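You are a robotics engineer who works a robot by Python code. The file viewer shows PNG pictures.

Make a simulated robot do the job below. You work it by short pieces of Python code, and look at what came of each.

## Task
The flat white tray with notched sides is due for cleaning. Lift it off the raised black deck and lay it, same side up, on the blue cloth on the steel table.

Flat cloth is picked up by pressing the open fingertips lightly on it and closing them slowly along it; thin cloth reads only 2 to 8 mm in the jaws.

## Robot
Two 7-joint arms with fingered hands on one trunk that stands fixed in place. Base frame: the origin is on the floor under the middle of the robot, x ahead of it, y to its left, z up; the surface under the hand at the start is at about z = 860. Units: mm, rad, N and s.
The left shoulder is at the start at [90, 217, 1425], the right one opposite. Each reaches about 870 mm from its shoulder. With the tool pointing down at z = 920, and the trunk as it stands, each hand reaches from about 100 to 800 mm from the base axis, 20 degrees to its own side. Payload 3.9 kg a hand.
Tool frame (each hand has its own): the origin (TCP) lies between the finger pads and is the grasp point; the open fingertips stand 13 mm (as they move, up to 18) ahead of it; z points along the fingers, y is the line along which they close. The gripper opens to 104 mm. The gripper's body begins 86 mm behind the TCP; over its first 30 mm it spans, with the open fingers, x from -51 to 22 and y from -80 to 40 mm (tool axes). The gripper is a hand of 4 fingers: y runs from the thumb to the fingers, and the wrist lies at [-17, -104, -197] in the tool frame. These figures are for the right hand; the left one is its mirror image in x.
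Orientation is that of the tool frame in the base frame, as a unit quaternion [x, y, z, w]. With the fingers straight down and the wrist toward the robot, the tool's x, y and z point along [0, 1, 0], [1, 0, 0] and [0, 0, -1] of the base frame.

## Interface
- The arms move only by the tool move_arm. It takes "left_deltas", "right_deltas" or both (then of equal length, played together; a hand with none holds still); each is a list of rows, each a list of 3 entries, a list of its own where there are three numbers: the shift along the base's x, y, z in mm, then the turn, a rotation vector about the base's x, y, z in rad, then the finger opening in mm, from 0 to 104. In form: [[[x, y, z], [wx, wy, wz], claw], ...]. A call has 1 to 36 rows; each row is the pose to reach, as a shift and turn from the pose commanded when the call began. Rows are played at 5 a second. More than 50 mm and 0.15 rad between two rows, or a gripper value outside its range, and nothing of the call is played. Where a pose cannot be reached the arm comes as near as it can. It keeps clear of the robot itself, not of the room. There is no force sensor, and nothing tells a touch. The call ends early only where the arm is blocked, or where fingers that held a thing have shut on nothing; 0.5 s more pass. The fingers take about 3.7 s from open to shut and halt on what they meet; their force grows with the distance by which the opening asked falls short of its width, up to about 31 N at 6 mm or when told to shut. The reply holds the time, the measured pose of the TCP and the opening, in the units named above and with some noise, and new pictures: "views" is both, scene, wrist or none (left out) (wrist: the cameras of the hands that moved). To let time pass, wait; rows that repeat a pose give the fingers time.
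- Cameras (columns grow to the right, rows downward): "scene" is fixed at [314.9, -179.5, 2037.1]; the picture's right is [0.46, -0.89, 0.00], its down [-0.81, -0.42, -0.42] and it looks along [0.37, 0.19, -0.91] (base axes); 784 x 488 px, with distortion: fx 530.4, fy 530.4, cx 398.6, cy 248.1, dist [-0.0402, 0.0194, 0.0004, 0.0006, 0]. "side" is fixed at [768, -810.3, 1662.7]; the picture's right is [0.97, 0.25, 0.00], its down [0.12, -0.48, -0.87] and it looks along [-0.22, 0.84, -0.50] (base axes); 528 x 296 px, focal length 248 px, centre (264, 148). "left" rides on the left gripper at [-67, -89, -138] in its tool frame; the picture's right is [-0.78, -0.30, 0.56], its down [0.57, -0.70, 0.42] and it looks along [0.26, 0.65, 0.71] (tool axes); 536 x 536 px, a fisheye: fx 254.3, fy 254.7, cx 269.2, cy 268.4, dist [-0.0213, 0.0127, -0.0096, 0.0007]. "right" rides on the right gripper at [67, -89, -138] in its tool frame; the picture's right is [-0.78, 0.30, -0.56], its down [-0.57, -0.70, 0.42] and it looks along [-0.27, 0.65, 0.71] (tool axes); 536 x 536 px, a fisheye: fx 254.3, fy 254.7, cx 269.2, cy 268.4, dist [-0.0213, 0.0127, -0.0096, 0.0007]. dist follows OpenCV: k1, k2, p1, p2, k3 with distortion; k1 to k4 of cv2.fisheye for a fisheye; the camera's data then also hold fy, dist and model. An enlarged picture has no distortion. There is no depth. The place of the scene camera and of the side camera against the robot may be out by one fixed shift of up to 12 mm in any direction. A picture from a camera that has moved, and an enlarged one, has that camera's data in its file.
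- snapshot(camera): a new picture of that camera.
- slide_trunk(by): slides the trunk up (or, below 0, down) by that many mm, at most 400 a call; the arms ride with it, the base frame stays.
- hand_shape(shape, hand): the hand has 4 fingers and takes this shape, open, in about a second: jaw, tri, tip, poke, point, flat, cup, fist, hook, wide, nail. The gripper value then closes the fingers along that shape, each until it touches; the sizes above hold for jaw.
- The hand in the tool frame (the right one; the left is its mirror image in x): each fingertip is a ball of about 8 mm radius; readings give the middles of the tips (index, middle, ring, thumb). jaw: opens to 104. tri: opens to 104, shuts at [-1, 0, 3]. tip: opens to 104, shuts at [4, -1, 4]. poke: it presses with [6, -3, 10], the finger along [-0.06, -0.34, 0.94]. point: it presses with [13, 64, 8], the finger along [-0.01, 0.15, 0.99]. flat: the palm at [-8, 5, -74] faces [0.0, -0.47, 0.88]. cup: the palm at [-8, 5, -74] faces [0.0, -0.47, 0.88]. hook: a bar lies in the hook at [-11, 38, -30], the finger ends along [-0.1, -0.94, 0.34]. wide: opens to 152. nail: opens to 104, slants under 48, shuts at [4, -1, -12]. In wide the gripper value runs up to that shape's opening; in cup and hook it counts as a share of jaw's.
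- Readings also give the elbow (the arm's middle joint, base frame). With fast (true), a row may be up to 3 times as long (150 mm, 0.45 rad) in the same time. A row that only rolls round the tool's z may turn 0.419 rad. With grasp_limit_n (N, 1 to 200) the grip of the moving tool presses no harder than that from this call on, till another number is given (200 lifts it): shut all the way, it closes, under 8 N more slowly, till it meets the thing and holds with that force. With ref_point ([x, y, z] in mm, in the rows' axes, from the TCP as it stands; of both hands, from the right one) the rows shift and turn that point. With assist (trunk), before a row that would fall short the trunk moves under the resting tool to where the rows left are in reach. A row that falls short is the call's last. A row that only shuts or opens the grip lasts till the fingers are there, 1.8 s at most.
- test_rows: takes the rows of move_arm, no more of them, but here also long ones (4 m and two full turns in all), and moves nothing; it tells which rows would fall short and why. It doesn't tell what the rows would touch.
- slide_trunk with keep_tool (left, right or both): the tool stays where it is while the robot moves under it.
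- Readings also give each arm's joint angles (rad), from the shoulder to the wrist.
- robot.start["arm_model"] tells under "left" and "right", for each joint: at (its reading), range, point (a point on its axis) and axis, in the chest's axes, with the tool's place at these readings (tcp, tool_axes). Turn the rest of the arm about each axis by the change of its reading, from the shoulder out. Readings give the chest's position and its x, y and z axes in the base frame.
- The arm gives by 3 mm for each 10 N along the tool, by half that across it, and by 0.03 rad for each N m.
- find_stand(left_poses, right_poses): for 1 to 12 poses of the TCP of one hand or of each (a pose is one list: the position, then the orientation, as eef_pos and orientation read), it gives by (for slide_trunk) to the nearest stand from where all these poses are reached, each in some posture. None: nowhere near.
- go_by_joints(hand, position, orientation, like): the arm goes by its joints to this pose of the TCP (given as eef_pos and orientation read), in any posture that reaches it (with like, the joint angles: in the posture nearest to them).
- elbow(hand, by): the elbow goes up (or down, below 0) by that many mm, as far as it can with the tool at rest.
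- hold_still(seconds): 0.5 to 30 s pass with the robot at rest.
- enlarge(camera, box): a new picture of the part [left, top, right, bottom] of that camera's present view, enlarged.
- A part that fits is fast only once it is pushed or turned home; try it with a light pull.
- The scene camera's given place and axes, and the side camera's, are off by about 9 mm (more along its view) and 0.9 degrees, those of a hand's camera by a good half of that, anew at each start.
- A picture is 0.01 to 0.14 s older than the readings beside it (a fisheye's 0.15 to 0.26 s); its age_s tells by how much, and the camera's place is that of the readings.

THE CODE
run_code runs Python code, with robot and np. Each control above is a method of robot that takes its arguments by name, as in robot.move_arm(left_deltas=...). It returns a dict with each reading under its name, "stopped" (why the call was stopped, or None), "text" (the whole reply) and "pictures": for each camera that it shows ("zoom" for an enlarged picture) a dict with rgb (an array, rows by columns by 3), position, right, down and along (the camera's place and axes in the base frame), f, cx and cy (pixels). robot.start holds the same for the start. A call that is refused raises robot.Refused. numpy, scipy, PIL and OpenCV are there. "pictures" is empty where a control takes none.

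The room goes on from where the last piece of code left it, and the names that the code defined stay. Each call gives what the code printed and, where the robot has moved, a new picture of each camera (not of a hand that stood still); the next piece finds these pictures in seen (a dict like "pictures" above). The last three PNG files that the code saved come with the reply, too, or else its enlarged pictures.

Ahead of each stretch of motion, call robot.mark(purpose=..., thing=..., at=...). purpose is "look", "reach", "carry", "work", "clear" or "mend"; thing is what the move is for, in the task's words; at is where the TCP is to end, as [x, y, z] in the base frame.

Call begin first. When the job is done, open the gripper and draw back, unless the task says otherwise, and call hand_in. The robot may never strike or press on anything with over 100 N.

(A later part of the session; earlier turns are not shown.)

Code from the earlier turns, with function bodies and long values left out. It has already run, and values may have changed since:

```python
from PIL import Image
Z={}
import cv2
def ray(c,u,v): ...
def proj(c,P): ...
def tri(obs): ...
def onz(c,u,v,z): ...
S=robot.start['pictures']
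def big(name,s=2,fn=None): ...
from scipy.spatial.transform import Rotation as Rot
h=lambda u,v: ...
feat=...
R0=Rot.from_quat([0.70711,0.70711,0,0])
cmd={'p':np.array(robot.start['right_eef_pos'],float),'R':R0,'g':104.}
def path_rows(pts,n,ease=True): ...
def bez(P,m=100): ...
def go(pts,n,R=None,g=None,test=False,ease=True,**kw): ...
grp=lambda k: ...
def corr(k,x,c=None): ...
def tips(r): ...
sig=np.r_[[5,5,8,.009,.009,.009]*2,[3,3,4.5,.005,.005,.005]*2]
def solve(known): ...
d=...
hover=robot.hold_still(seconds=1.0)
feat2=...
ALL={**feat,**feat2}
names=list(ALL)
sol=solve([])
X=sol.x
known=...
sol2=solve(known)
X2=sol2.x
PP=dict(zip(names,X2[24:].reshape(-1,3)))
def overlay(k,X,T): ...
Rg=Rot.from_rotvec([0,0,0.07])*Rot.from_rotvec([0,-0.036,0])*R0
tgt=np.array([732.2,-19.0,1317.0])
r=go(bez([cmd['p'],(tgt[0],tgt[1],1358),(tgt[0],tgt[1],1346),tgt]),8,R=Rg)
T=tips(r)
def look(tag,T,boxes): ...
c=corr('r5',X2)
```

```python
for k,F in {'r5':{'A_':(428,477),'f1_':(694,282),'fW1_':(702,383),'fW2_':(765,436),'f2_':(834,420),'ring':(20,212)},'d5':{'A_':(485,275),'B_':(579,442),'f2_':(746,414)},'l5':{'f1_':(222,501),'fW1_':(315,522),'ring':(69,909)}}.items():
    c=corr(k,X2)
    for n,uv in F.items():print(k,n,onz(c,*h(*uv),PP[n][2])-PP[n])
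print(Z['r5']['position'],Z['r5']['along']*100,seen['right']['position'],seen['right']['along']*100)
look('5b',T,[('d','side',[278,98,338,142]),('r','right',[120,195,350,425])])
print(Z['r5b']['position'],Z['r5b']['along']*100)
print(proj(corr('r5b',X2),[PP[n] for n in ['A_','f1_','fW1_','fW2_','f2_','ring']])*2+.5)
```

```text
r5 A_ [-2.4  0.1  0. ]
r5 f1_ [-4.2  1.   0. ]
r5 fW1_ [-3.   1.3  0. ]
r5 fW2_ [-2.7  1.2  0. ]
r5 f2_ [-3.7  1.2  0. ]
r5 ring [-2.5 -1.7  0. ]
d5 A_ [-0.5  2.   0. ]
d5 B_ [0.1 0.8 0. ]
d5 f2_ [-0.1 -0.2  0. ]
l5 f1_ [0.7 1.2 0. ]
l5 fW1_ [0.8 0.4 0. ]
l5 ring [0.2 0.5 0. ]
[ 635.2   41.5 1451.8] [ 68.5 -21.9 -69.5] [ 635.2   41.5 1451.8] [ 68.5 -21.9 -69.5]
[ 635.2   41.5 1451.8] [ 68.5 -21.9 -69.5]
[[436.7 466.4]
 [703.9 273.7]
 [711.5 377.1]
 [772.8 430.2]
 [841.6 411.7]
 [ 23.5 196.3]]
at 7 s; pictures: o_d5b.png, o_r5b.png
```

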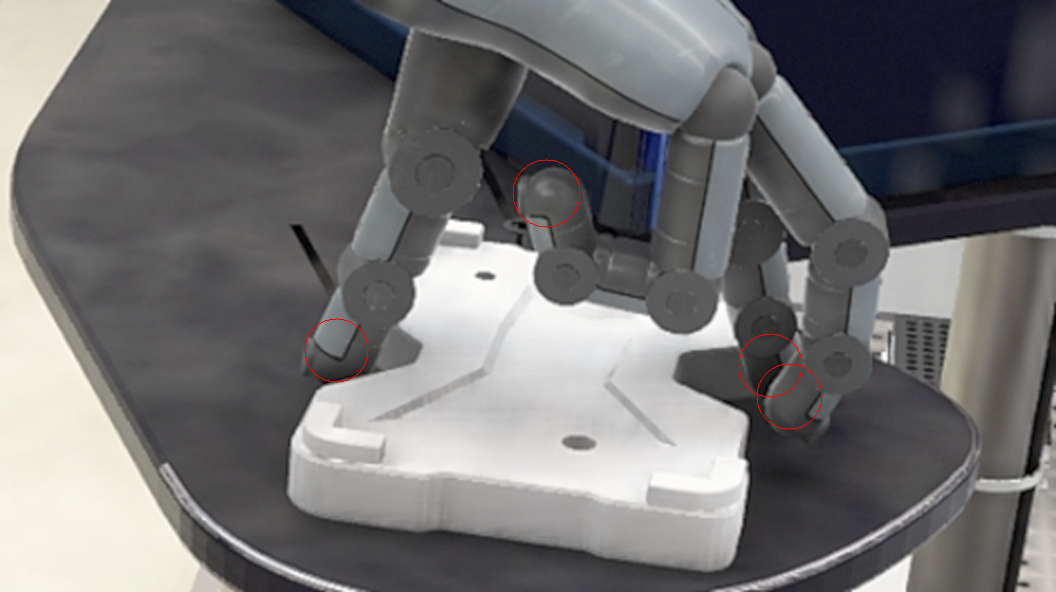

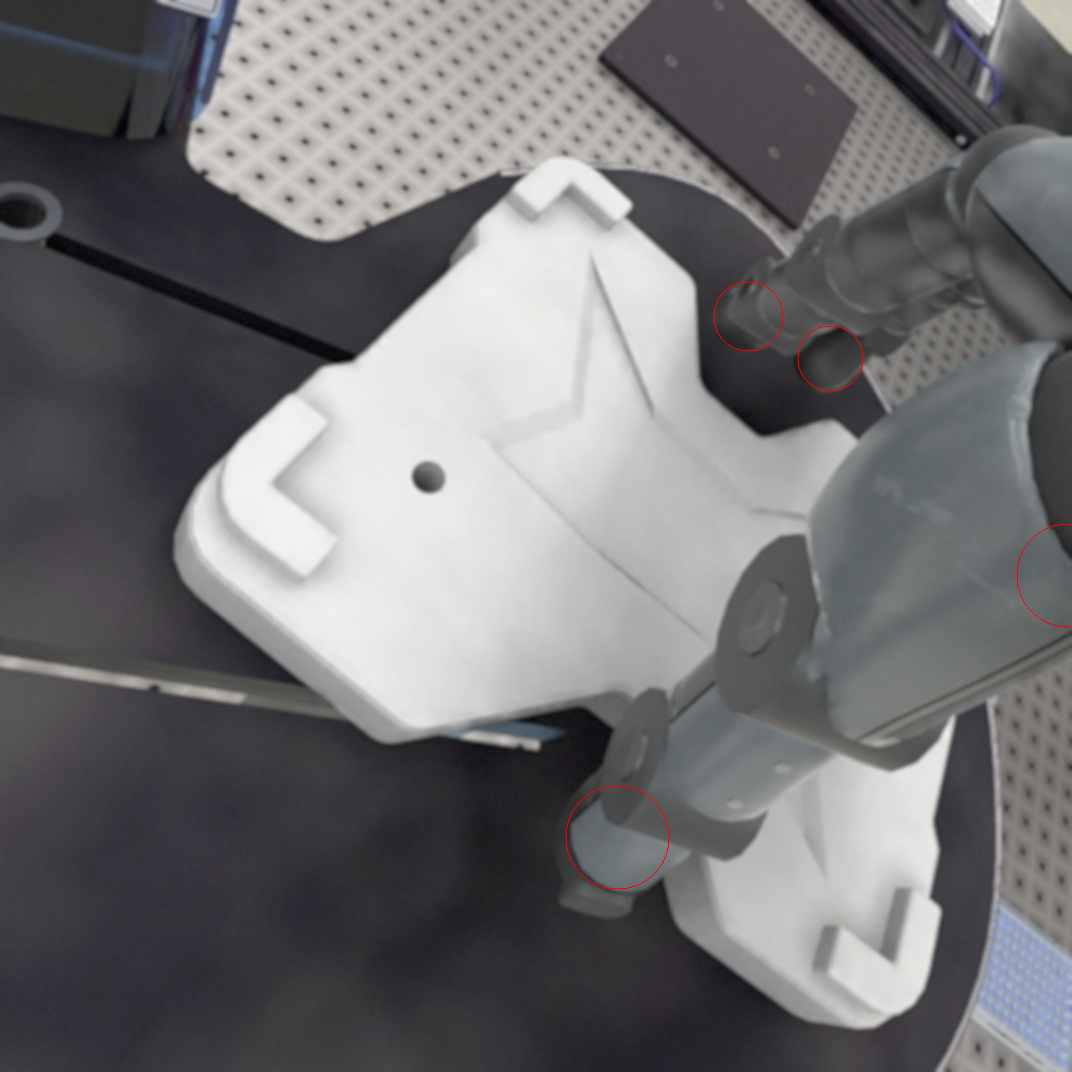

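```python
d=[-0.4,1.5,-2.8]
robot.mark(purpose='reach',thing='flat white tray',at=(cmd['p']+d).tolist())
r=robot.move_arm(right_deltas=[[d,[0,0,0],90],[d,[0,0,0],55]])
cmd['p']=cmd['p']+d;cmd['g']=55.
print(r['text']);T=tips(r);print(T);grasp=r
look('6',T,[('d','side',[278,98,338,142]),('r','right',[120,195,350,425])])
```

```text
time: 8.8
left_eef_pos: [606.2, 142.1, 1562.5]
left_orientation: [0.707, 0.707, 0.0, 0.0]
left_finger_gap: 103.9
left_shape: jaw
left_fingertips: [[-11.7, 59.2, 2.9], [10.8, 60.0, 4.1], [35.3, 60.1, 0.0], [0.0, -60.1, 0.4]]
left_joint angles: [1.648, 0.906, -0.667, 1.553, 1.23, -1.895, 0.857]
left_elbow: [334.7, 346.4, 1508.4]
right_eef_pos: [732.8, -16.9, 1313.7]
right_orientation: [0.682, 0.731, 0.011, 0.01]
right_finger_gap: 59.1
right_shape: tri
right_fingertips: [[10.4, 38.9, 3.1], [-11.4, 41.8, 4.2], [-30.6, -6.9, -61.9], [-0.2, -38.9, 2.5]]
right_joint angles: [1.422, 0.552, -1.005, 1.302, 0.909, -1.365, 0.923]
right_elbow: [374.9, -270.4, 1410.4]
right joints allow a turn about the tool's z of: [1.047, -1.222]
trunk travel left (down, up): [-856.0, 84.0]
chest position: [-0.6, 0.4, 1403.7]
chest axes: [[1.0, 0.0001, 0.0], [-0.0001, 1.0, -0.0001], [0.0, 0.0001, 1.0]]
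[[ 771.    -3.8 1311.8]
 [ 775.4  -25.4 1310.7]
 [ 726.2  -48.1 1375.4]
 [ 694.1  -19.8 1310. ]]
at 9 s; pictures: scene, right, side, o_d6.png, o_r6.png
```

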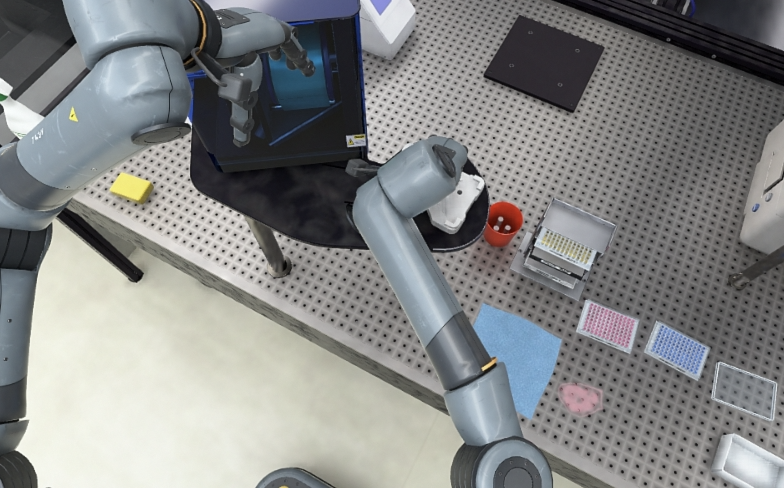

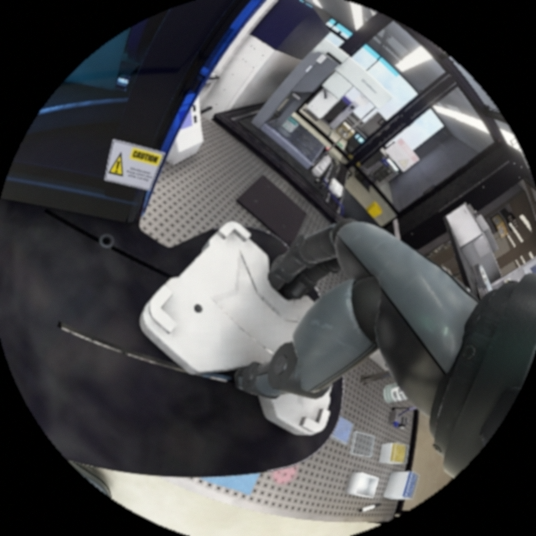

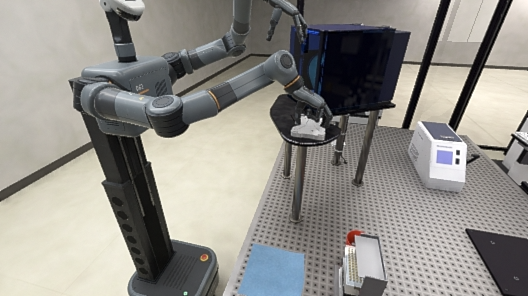

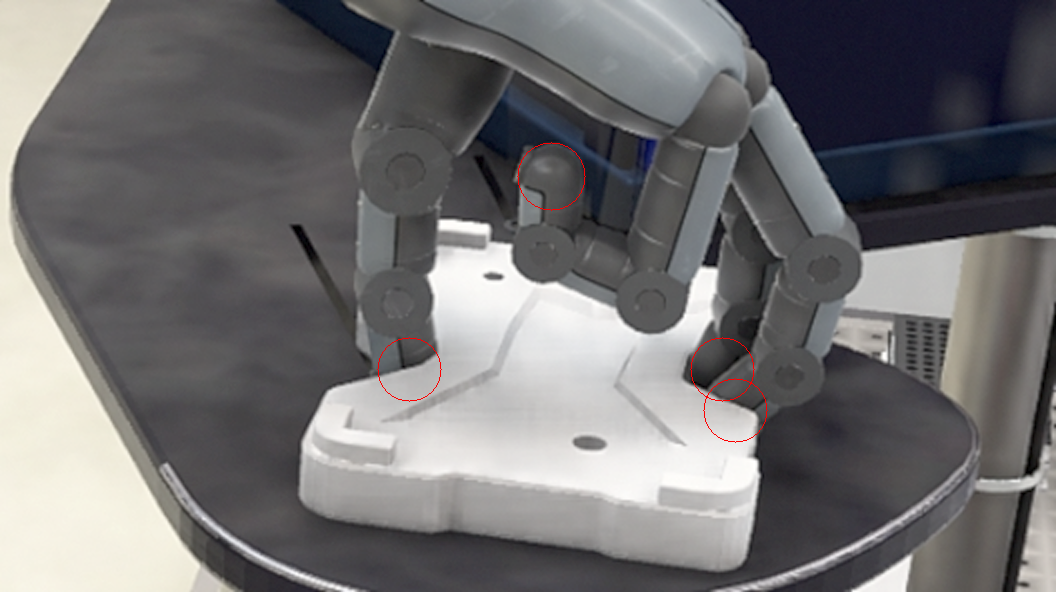

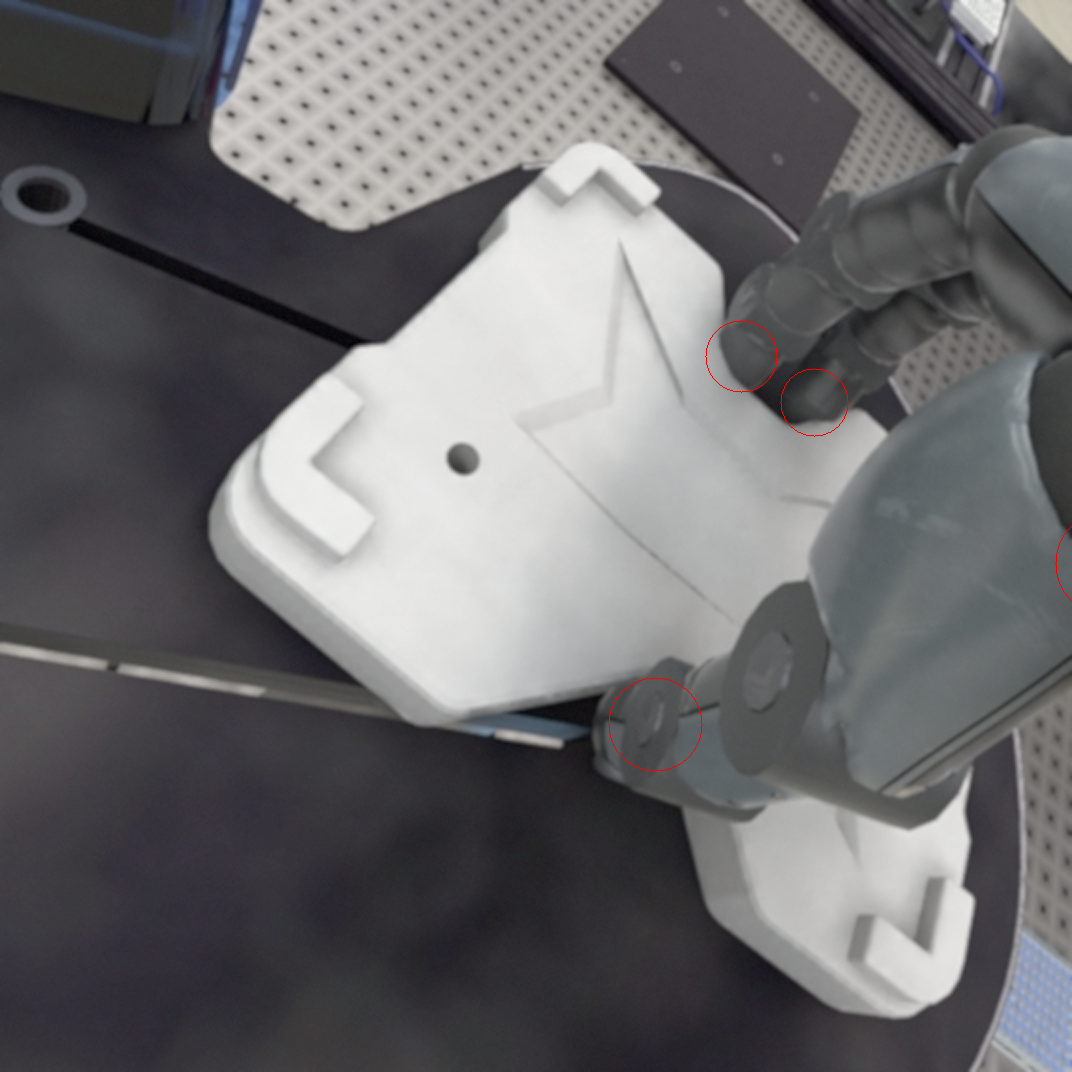

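```python
pg=cmd['p'].copy()
robot.mark(purpose='carry',thing='flat white tray',at=(pg+[0,0,35]).tolist())
cmd['g']=50.
r=go([pg+[0,0,35]],6)
print(r['text']);T=tips(r);print(T);lift=r
look('7',T,[('d','side',[272,88,342,142]),('r','right',[120,195,350,425])])
```

```text
time: 11.1
left_eef_pos: [606.7, 142.6, 1562.8]
left_orientation: [0.707, 0.707, 0.0, 0.0]
left_finger_gap: 103.9
left_shape: jaw
left_fingertips: [[-11.7, 59.2, 2.9], [10.8, 60.0, 4.1], [35.3, 60.1, 0.0], [0.0, -60.1, 0.4]]
left_joint angles: [1.649, 0.906, -0.667, 1.552, 1.232, -1.895, 0.857]
left_elbow: [334.7, 346.4, 1508.4]
right_eef_pos: [730.9, -19.2, 1350.5]
right_orientation: [0.682, 0.732, 0.013, 0.012]
right_finger_gap: 58.0
right_shape: tri
right_fingertips: [[10.4, 38.9, 3.1], [-11.4, 41.8, 4.2], [-29.9, -5.8, -63.9], [-0.2, -39.9, 3.3]]
right_joint angles: [1.485, 0.562, -0.991, 1.283, 0.955, -1.4, 0.902]
right_elbow: [379.6, -267.1, 1429.2]
right joints allow a turn about the tool's z of: [1.047, -1.222]
trunk travel left (down, up): [-856.0, 84.0]
chest position: [0.1, 0.4, 1403.3]
chest axes: [[1.0, 0.0, -0.0006], [0.0, 1.0, -0.0001], [0.0006, 0.0001, 1.0]]
[[ 769.1   -6.1 1348.8]
 [ 773.5  -27.6 1347.8]
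 [ 725.   -49.6 1414.2]
 [ 691.3  -22.2 1345.8]]
at 11 s; pictures: scene, right, side, o_d7.png, o_r7.png
```

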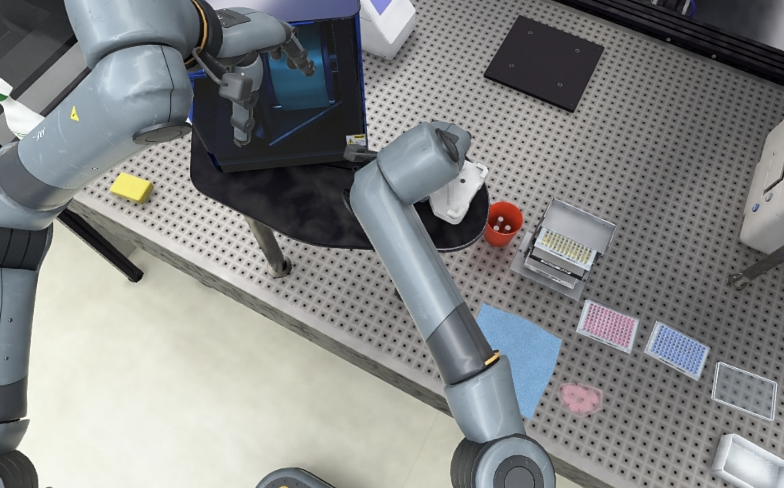

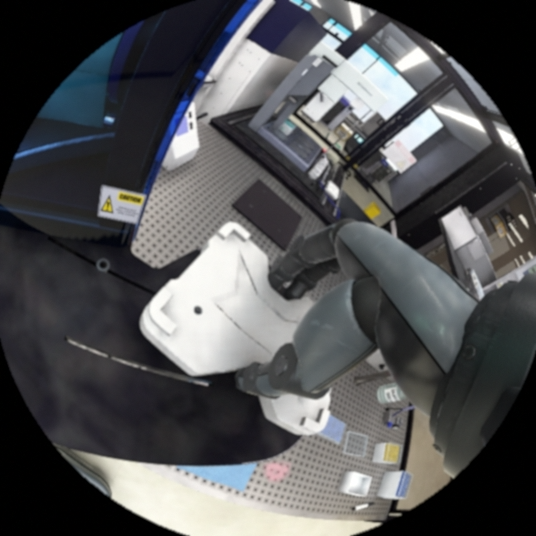

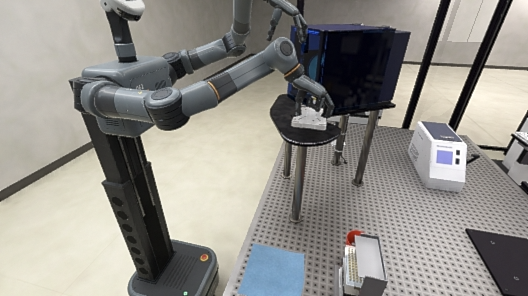

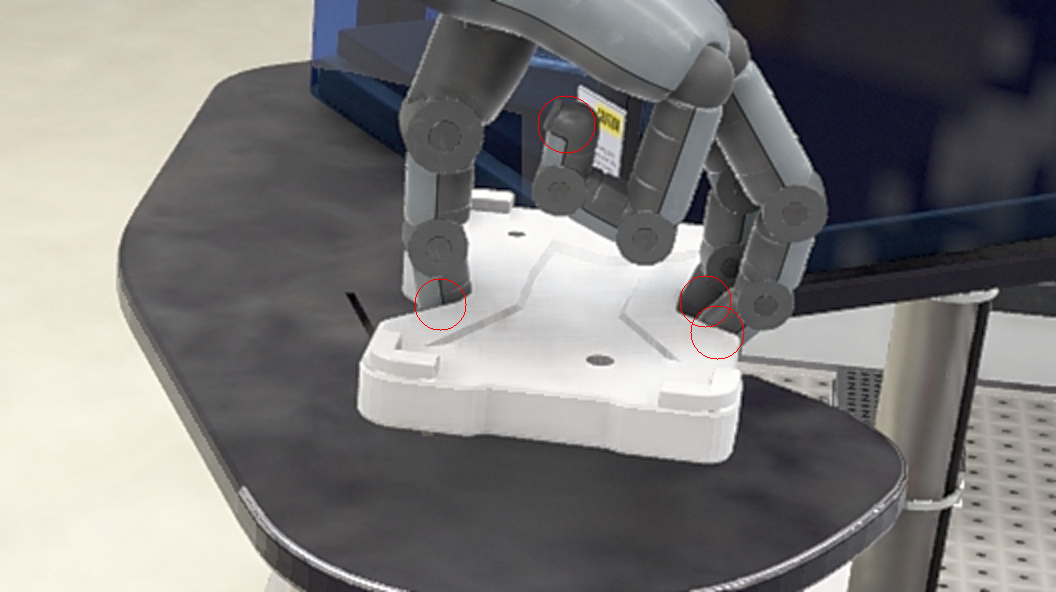

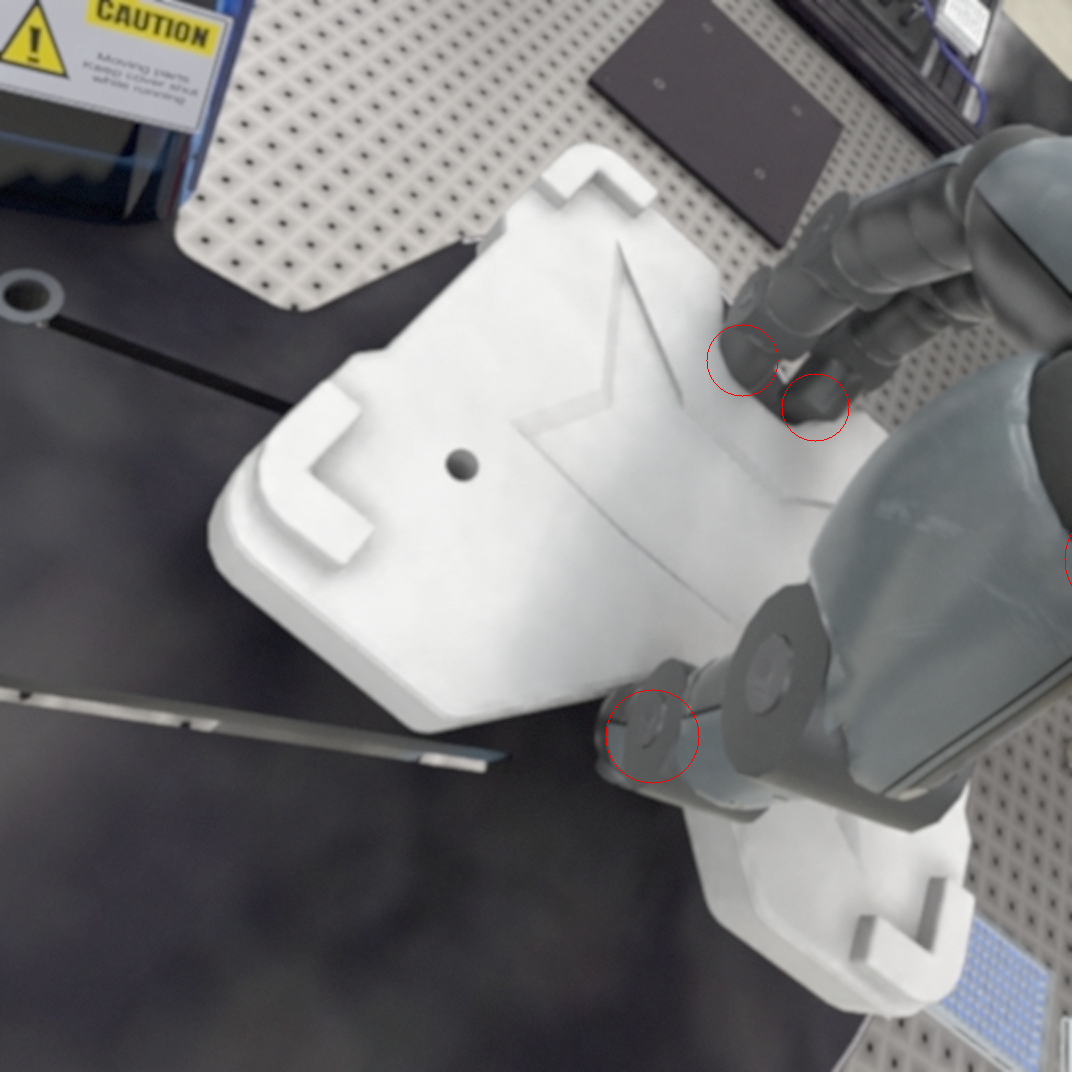

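```python
cs=corr('s',X2)
print('deck edge',[onz(cs,*p,1299.5) for p in [(440,412),(520,392),(575,335),(596,250),(570,130)]])
cS=corr('s',X2,S['scene'])
print('rack base',onz(cS,511,269,862),onz(cS,579,301,862))
print('rack top plate',tri([(cS,588,271),(corr('l',X2),401,111)]),tri([(cS,603,254),(corr('l',X2),392,60)]))
print('leg',onz(cS,407,291,860))
Rp=Rot.from_rotvec([0,0,0.06])*Rot.from_rotvec([0,0.014,0])*Rg
over=np.array([669.,-269.,897.])
carry=np.vstack([bez([cmd['p'],(720,-70,1356),(696,-165,1357)]),bez([(696,-165,1357),(669,-271,1358),(669,-269,1230)]),over])
print(go(carry,27,R=Rp,test=True)['text'])
```

```text
deck edge [array([ 650.4,  -88.5, 1299.5]), array([ 674.3, -113.7, 1299.5]), array([ 709.2, -123. , 1299.5]), array([ 750.7, -114.2, 1299.5]), array([ 800.7,  -79.6, 1299.5])]
rack base [ 876.3 -194.   862. ] [ 876.8 -368.2  862. ]
rack top plate (array([ 886.6, -340.3,  996.9]), [0.8, 0.8]) (array([ 910.8, -347.6, 1044.9]), [0.2, 0.2])
leg [708.5   1.8 860. ]
every row is in reach
right fingertips at the last pose, as now bent (base frame): [[706.0, -254.0, 894.0], [713.0, -274.0, 894.0], [667.0, -300.0, 961.0], [630.0, -274.0, 893.0]]
at 11 s; pictures: scene, side
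```

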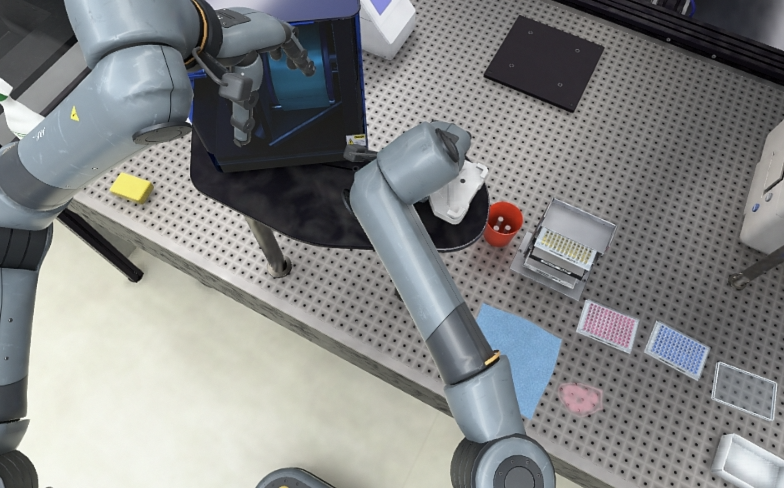

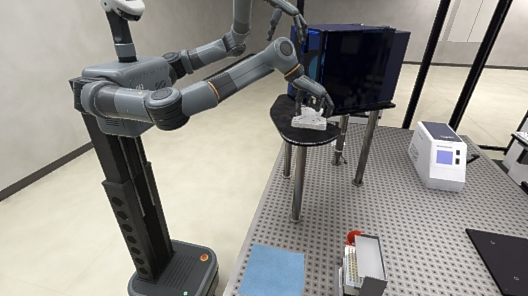

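```python
robot.mark(purpose='carry',thing='flat white tray',at=over.tolist())
r=go(carry,27,R=Rp)
print(r['text']);T=tips(r);print(T);ov=r
look('8',T,[('d','side',[225,225,325,296]),('r','right',[70,185,370,485]),('s','scene',[430,285,590,430])])
```

```text
time: 16.9
left_eef_pos: [606.7, 142.3, 1562.8]
left_orientation: [0.707, 0.707, 0.0, 0.0]
left_finger_gap: 103.9
left_shape: jaw
left_fingertips: [[-11.7, 59.2, 2.9], [10.8, 60.0, 4.1], [35.3, 60.1, 0.0], [0.0, -60.1, 0.4]]
left_joint angles: [1.649, 0.906, -0.667, 1.552, 1.23, -1.895, 0.855]
left_elbow: [334.7, 346.4, 1508.4]
right_eef_pos: [669.5, -270.2, 897.9]
right_orientation: [0.66, 0.752, 0.007, 0.005]
right_finger_gap: 56.4
right_shape: tri
right_fingertips: [[10.6, 36.3, 3.8], [-10.4, 41.0, 4.5], [-30.1, -3.8, -63.5], [-0.2, -39.9, 3.3]]
right_joint angles: [0.623, 0.744, -1.051, 1.161, 0.599, -0.522, 0.719]
right_elbow: [256.5, -377.9, 1232.2]
right joints allow a turn about the tool's z of: [1.571, -0.175]
trunk travel left (down, up): [-856.0, 84.0]
chest position: [1.0, 1.4, 1403.8]
chest axes: [[1.0, 0.0, -0.0007], [0.0, 1.0, 0.0001], [0.0007, -0.0001, 1.0]]
[[ 704.2 -255.   894.7]
 [ 711.6 -275.2  894.1]
 [ 668.6 -300.8  961.3]
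 [ 630.  -275.6  893.9]]
at 17 s; pictures: scene, right, side, o_d8.png, o_r8.png, o_s8.png
```

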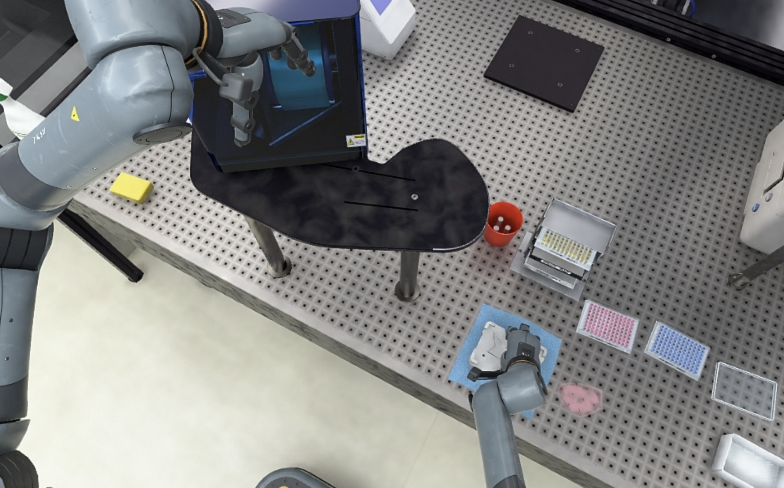

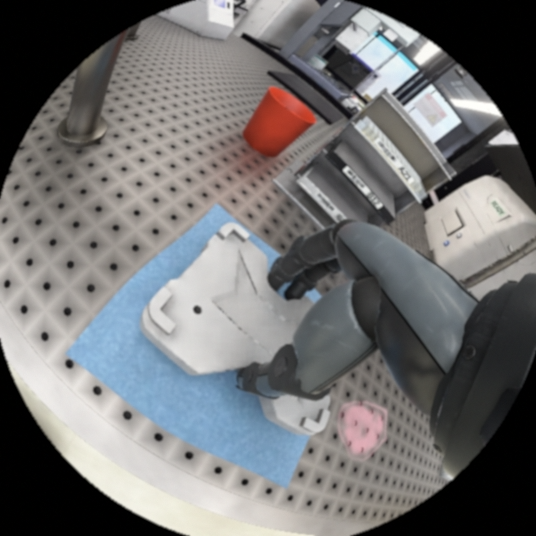

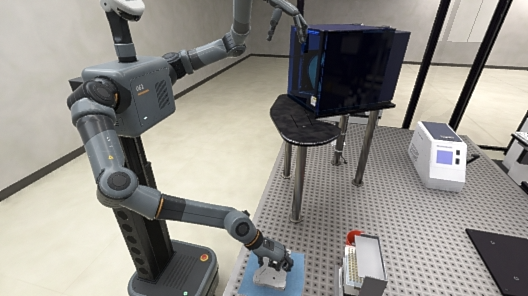

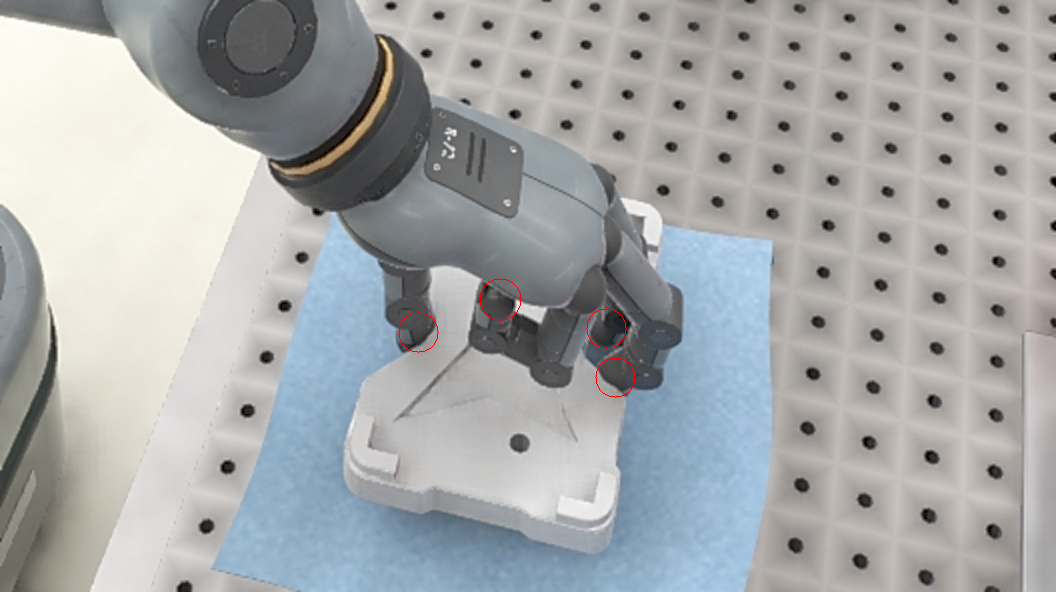

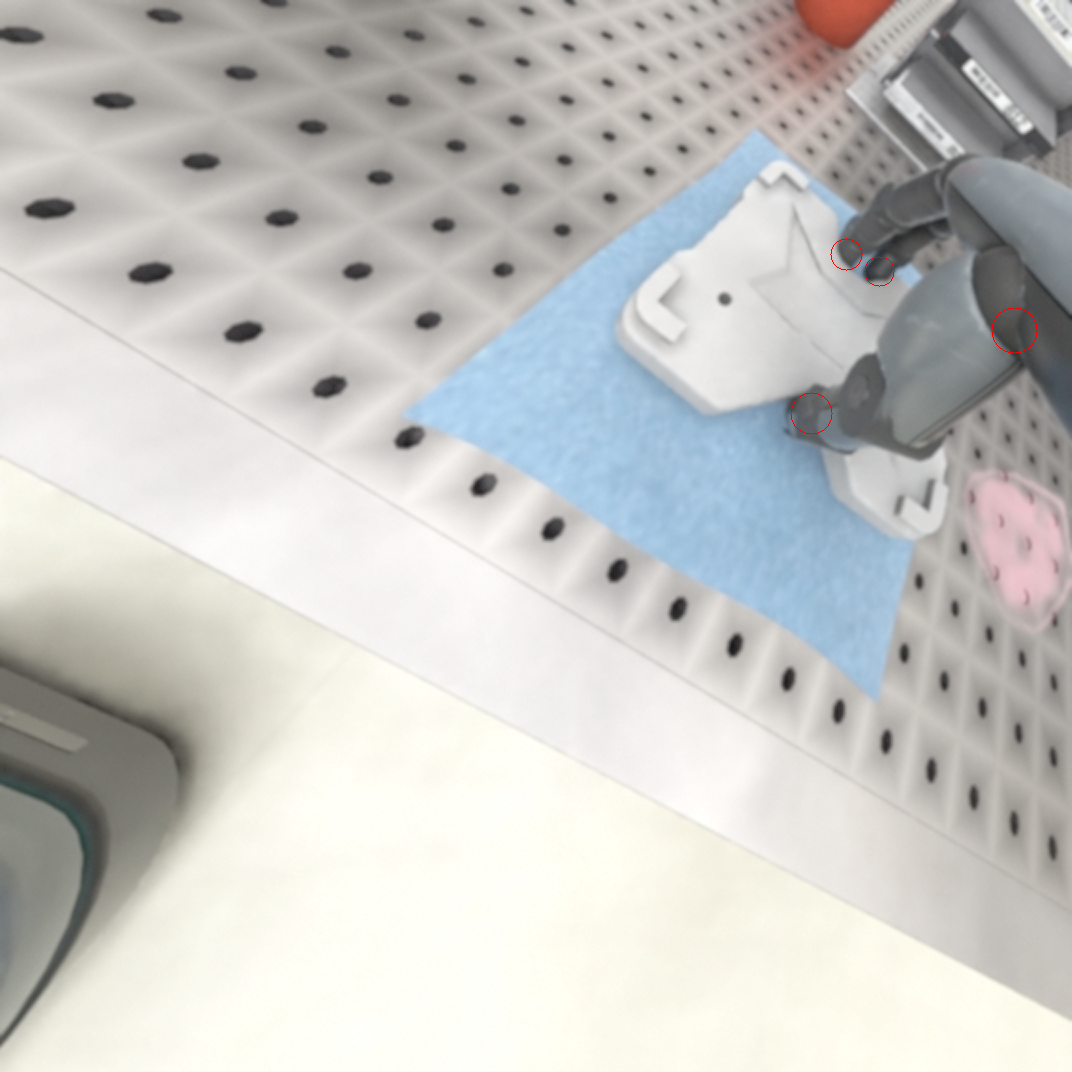

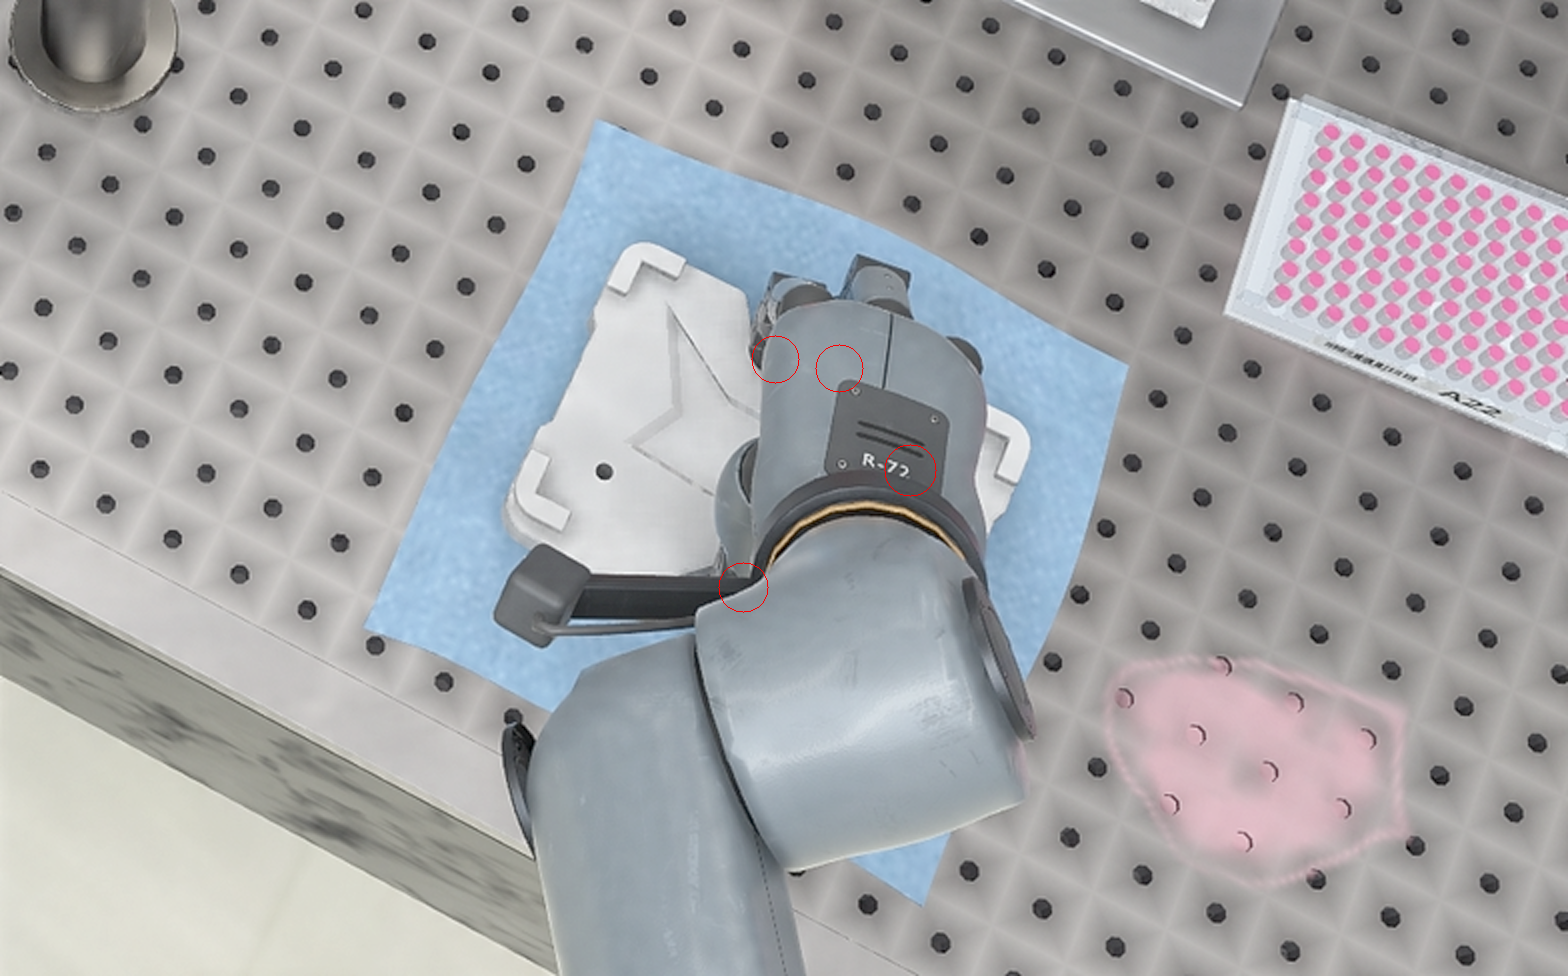

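```python
C={k:corr(k,X2) for k in ['d8','r8','s8']}
for n,F in {'c0':{'d8':(772,240),'r8':(757,128),'s8':(598,120)},'c2':{'d8':(212,569),'r8':(878,701),'s8':(923,907)},'c3':{'r8':(401,414),'s8':(364,628)},'hole':{'r8':(409,437),'s8':(375,646)},'A':{'r8':(725,299),'s8':(604,471)},'FLin':{'r8':(785,172),'s8':(641,261)},'NRin':{'r8':(927,509),'d8':(368,446)},'FRin':{'d8':(595,502),'s8':(1009,437)}}.items():
    print(n,tri([(C[k],*h(*p)) for k,p in F.items()]))
```

```text
c0 (array([ 765.6, -169.5,  860.8]), [0.4, 1.0, 0.7])
c2 (array([ 573. , -369.5,  859. ]), [0.5, 0.6, 0.3])
c3 (array([ 568.4, -172.9,  858.4]), [0.0, 0.0])
hole (array([ 565.3, -178.8,  855.5]), [0.2, 0.2])
A (array([ 642.5, -221.1,  896.8]), [0.9, 0.9])
FLin (array([ 712.4, -203.4,  899.7]), [1.3, 1.3])
NRin (array([ 625.4, -333.2,  902.6]), [0.2, 0.2])
FRin (array([ 713.8, -332.5,  901.3]), [0.2, 0.2])
at 17 s; pictures: none, as the robot has not moved
```

```python
pl=cmd['p']+[0,0,-24.5]
robot.mark(purpose='carry',thing='flat white tray',at=pl.tolist())
r=go([pl],6)
print(r['text']);T=tips(r);print(T)
look('9',T,[('d','side',[225,225,325,296]),('r','right',[120,195,350,425])])
```

```text
time: 18.6
left_eef_pos: [605.4, 142.3, 1562.4]
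left_orientation: [0.707, 0.707, 0.0, 0.0]
left_finger_gap: 103.9
left_shape: jaw
left_fingertips: [[-11.7, 59.2, 2.9], [10.8, 60.0, 4.1], [35.3, 60.1, 0.0], [0.0, -60.1, 0.4]]
left_joint angles: [1.649, 0.906, -0.667, 1.552, 1.23, -1.895, 0.855]
left_elbow: [334.7, 346.4, 1508.4]
right_eef_pos: [668.6, -269.3, 875.2]
right_orientation: [0.66, 0.752, 0.008, 0.006]
right_finger_gap: 55.5
right_shape: tri
right_fingertips: [[10.6, 36.3, 3.8], [-10.4, 41.0, 4.5], [-30.1, -3.8, -63.5], [-0.2, -39.9, 3.3]]
right_joint angles: [0.621, 0.682, -1.058, 1.061, 0.585, -0.464, 0.705]
right_elbow: [255.4, -366.1, 1225.9]
right joints allow a turn about the tool's z of: [1.396, -0.175]
trunk travel left (down, up): [-856.0, 84.0]
chest position: [-0.1, 1.1, 1403.3]
chest axes: [[1.0, 0.0, -0.0001], [0.0, 1.0, 0.0], [0.0001, 0.0, 1.0]]
[[ 703.3 -254.1  872.1]
 [ 710.7 -274.3  871.5]
 [ 667.5 -299.9  938.6]
 [ 629.1 -274.7  871.1]]
at 19 s; pictures: scene, right, side, o_d9.png, o_r9.png
```

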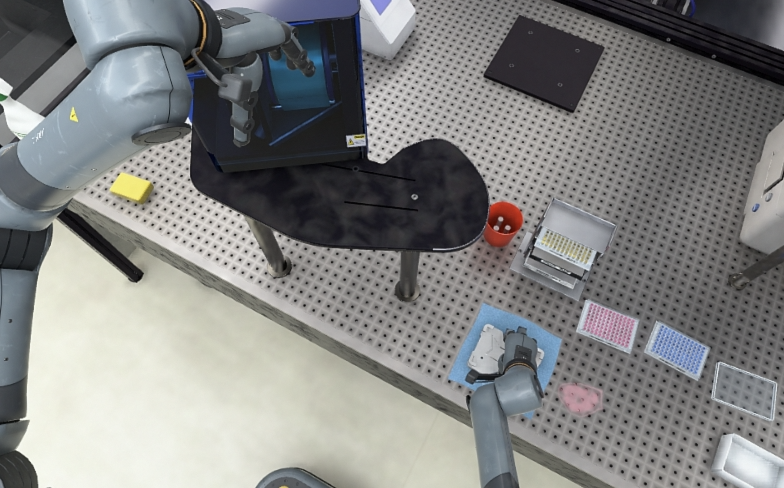

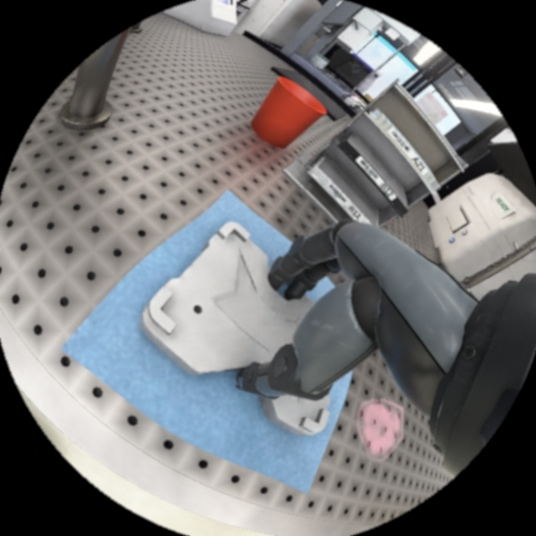

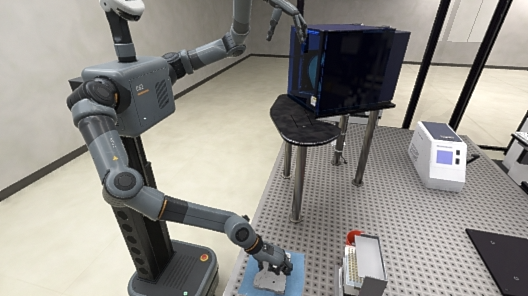

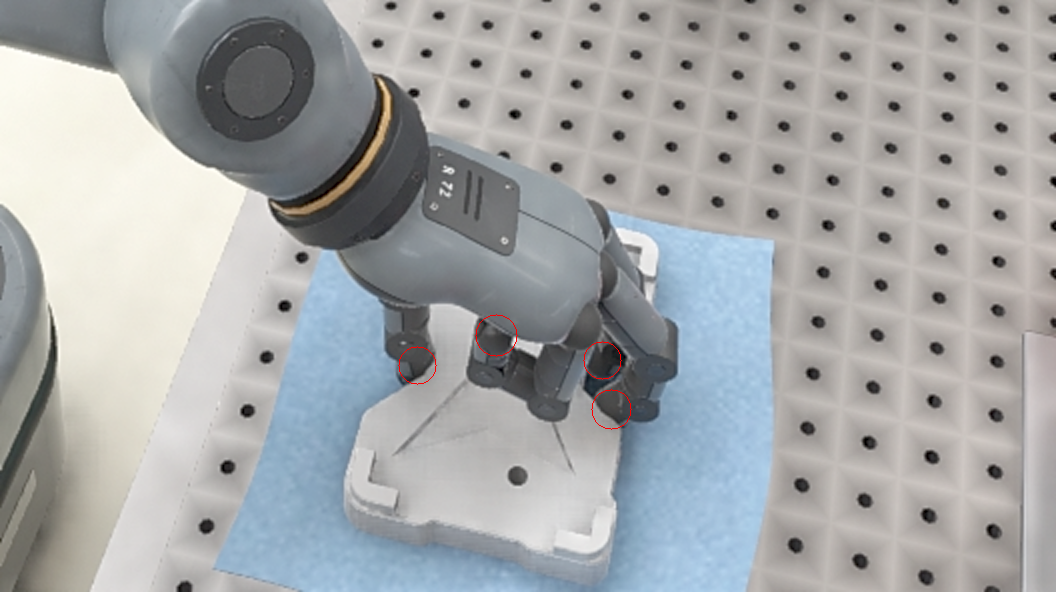

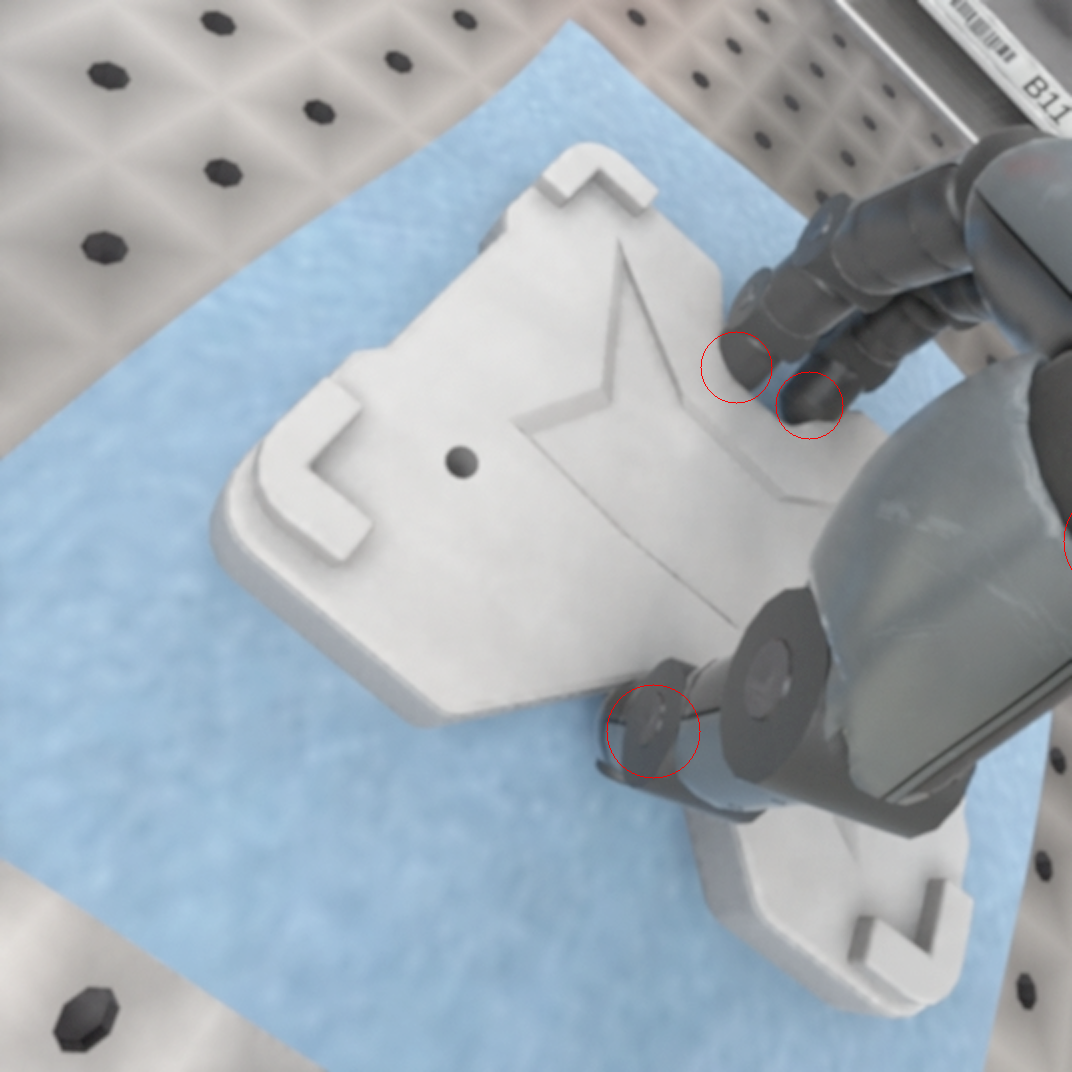

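```python
end=np.array([610.,-305.,1030.])
robot.mark(purpose='clear',thing='flat white tray',at=end.tolist())
p=cmd['p'].copy()
P,u=path_rows(bez([p,p+[0,0,70],p+[0,0,120],end]),10)
rows=[[[0,0,0],[0,0,0],92]]+[[(P[i]-p).tolist(),[0,0,0],float(min(104,96+4*i))] for i in range(10)]
r=robot.move_arm(right_deltas=rows);cmd.update(p=end,g=104.)
print(r['text'])
for name,cam,box in [('d10','side',[225,225,325,296]),('r10','right',[140,270,330,460]),('l10','left',[440,240,525,332])]:
    Z[name]=robot.enlarge(camera=cam,box=box)['pictures']['zoom'];big(name)
```

```text
time: 23.3
left_eef_pos: [605.6, 142.3, 1562.4]
left_orientation: [0.707, 0.707, 0.0, 0.0]
left_finger_gap: 103.9
left_shape: jaw
left_fingertips: [[-11.7, 59.2, 2.9], [10.8, 60.0, 4.1], [35.3, 60.1, 0.0], [0.0, -60.1, 0.4]]
left_joint angles: [1.648, 0.906, -0.667, 1.553, 1.23, -1.895, 0.857]
left_elbow: [334.7, 346.4, 1508.4]
right_eef_pos: [610.4, -304.2, 1029.5]
right_orientation: [0.659, 0.752, 0.009, 0.006]
right_finger_gap: 94.6
right_shape: tri
right_fingertips: [[11.6, 58.7, 3.3], [-11.2, 61.1, 4.2], [-29.3, -7.0, -53.8], [-0.1, -59.9, 1.0]]
right_joint angles: [0.503, 1.189, -0.897, 1.782, 0.693, -0.73, 0.801]
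right_elbow: [192.6, -472.9, 1309.0]
right joints allow a turn about the tool's z of: [2.967, -2.094]
trunk travel left (down, up): [-856.0, 84.0]
chest position: [0.5, -0.6, 1404.0]
chest axes: [[1.0, 0.0, -0.0002], [0.0, 1.0, 0.0001], [0.0002, -0.0001, 1.0]]
at 24 s; pictures: scene, right, side, b_d10.png, b_r10.png, b_l10.png
```

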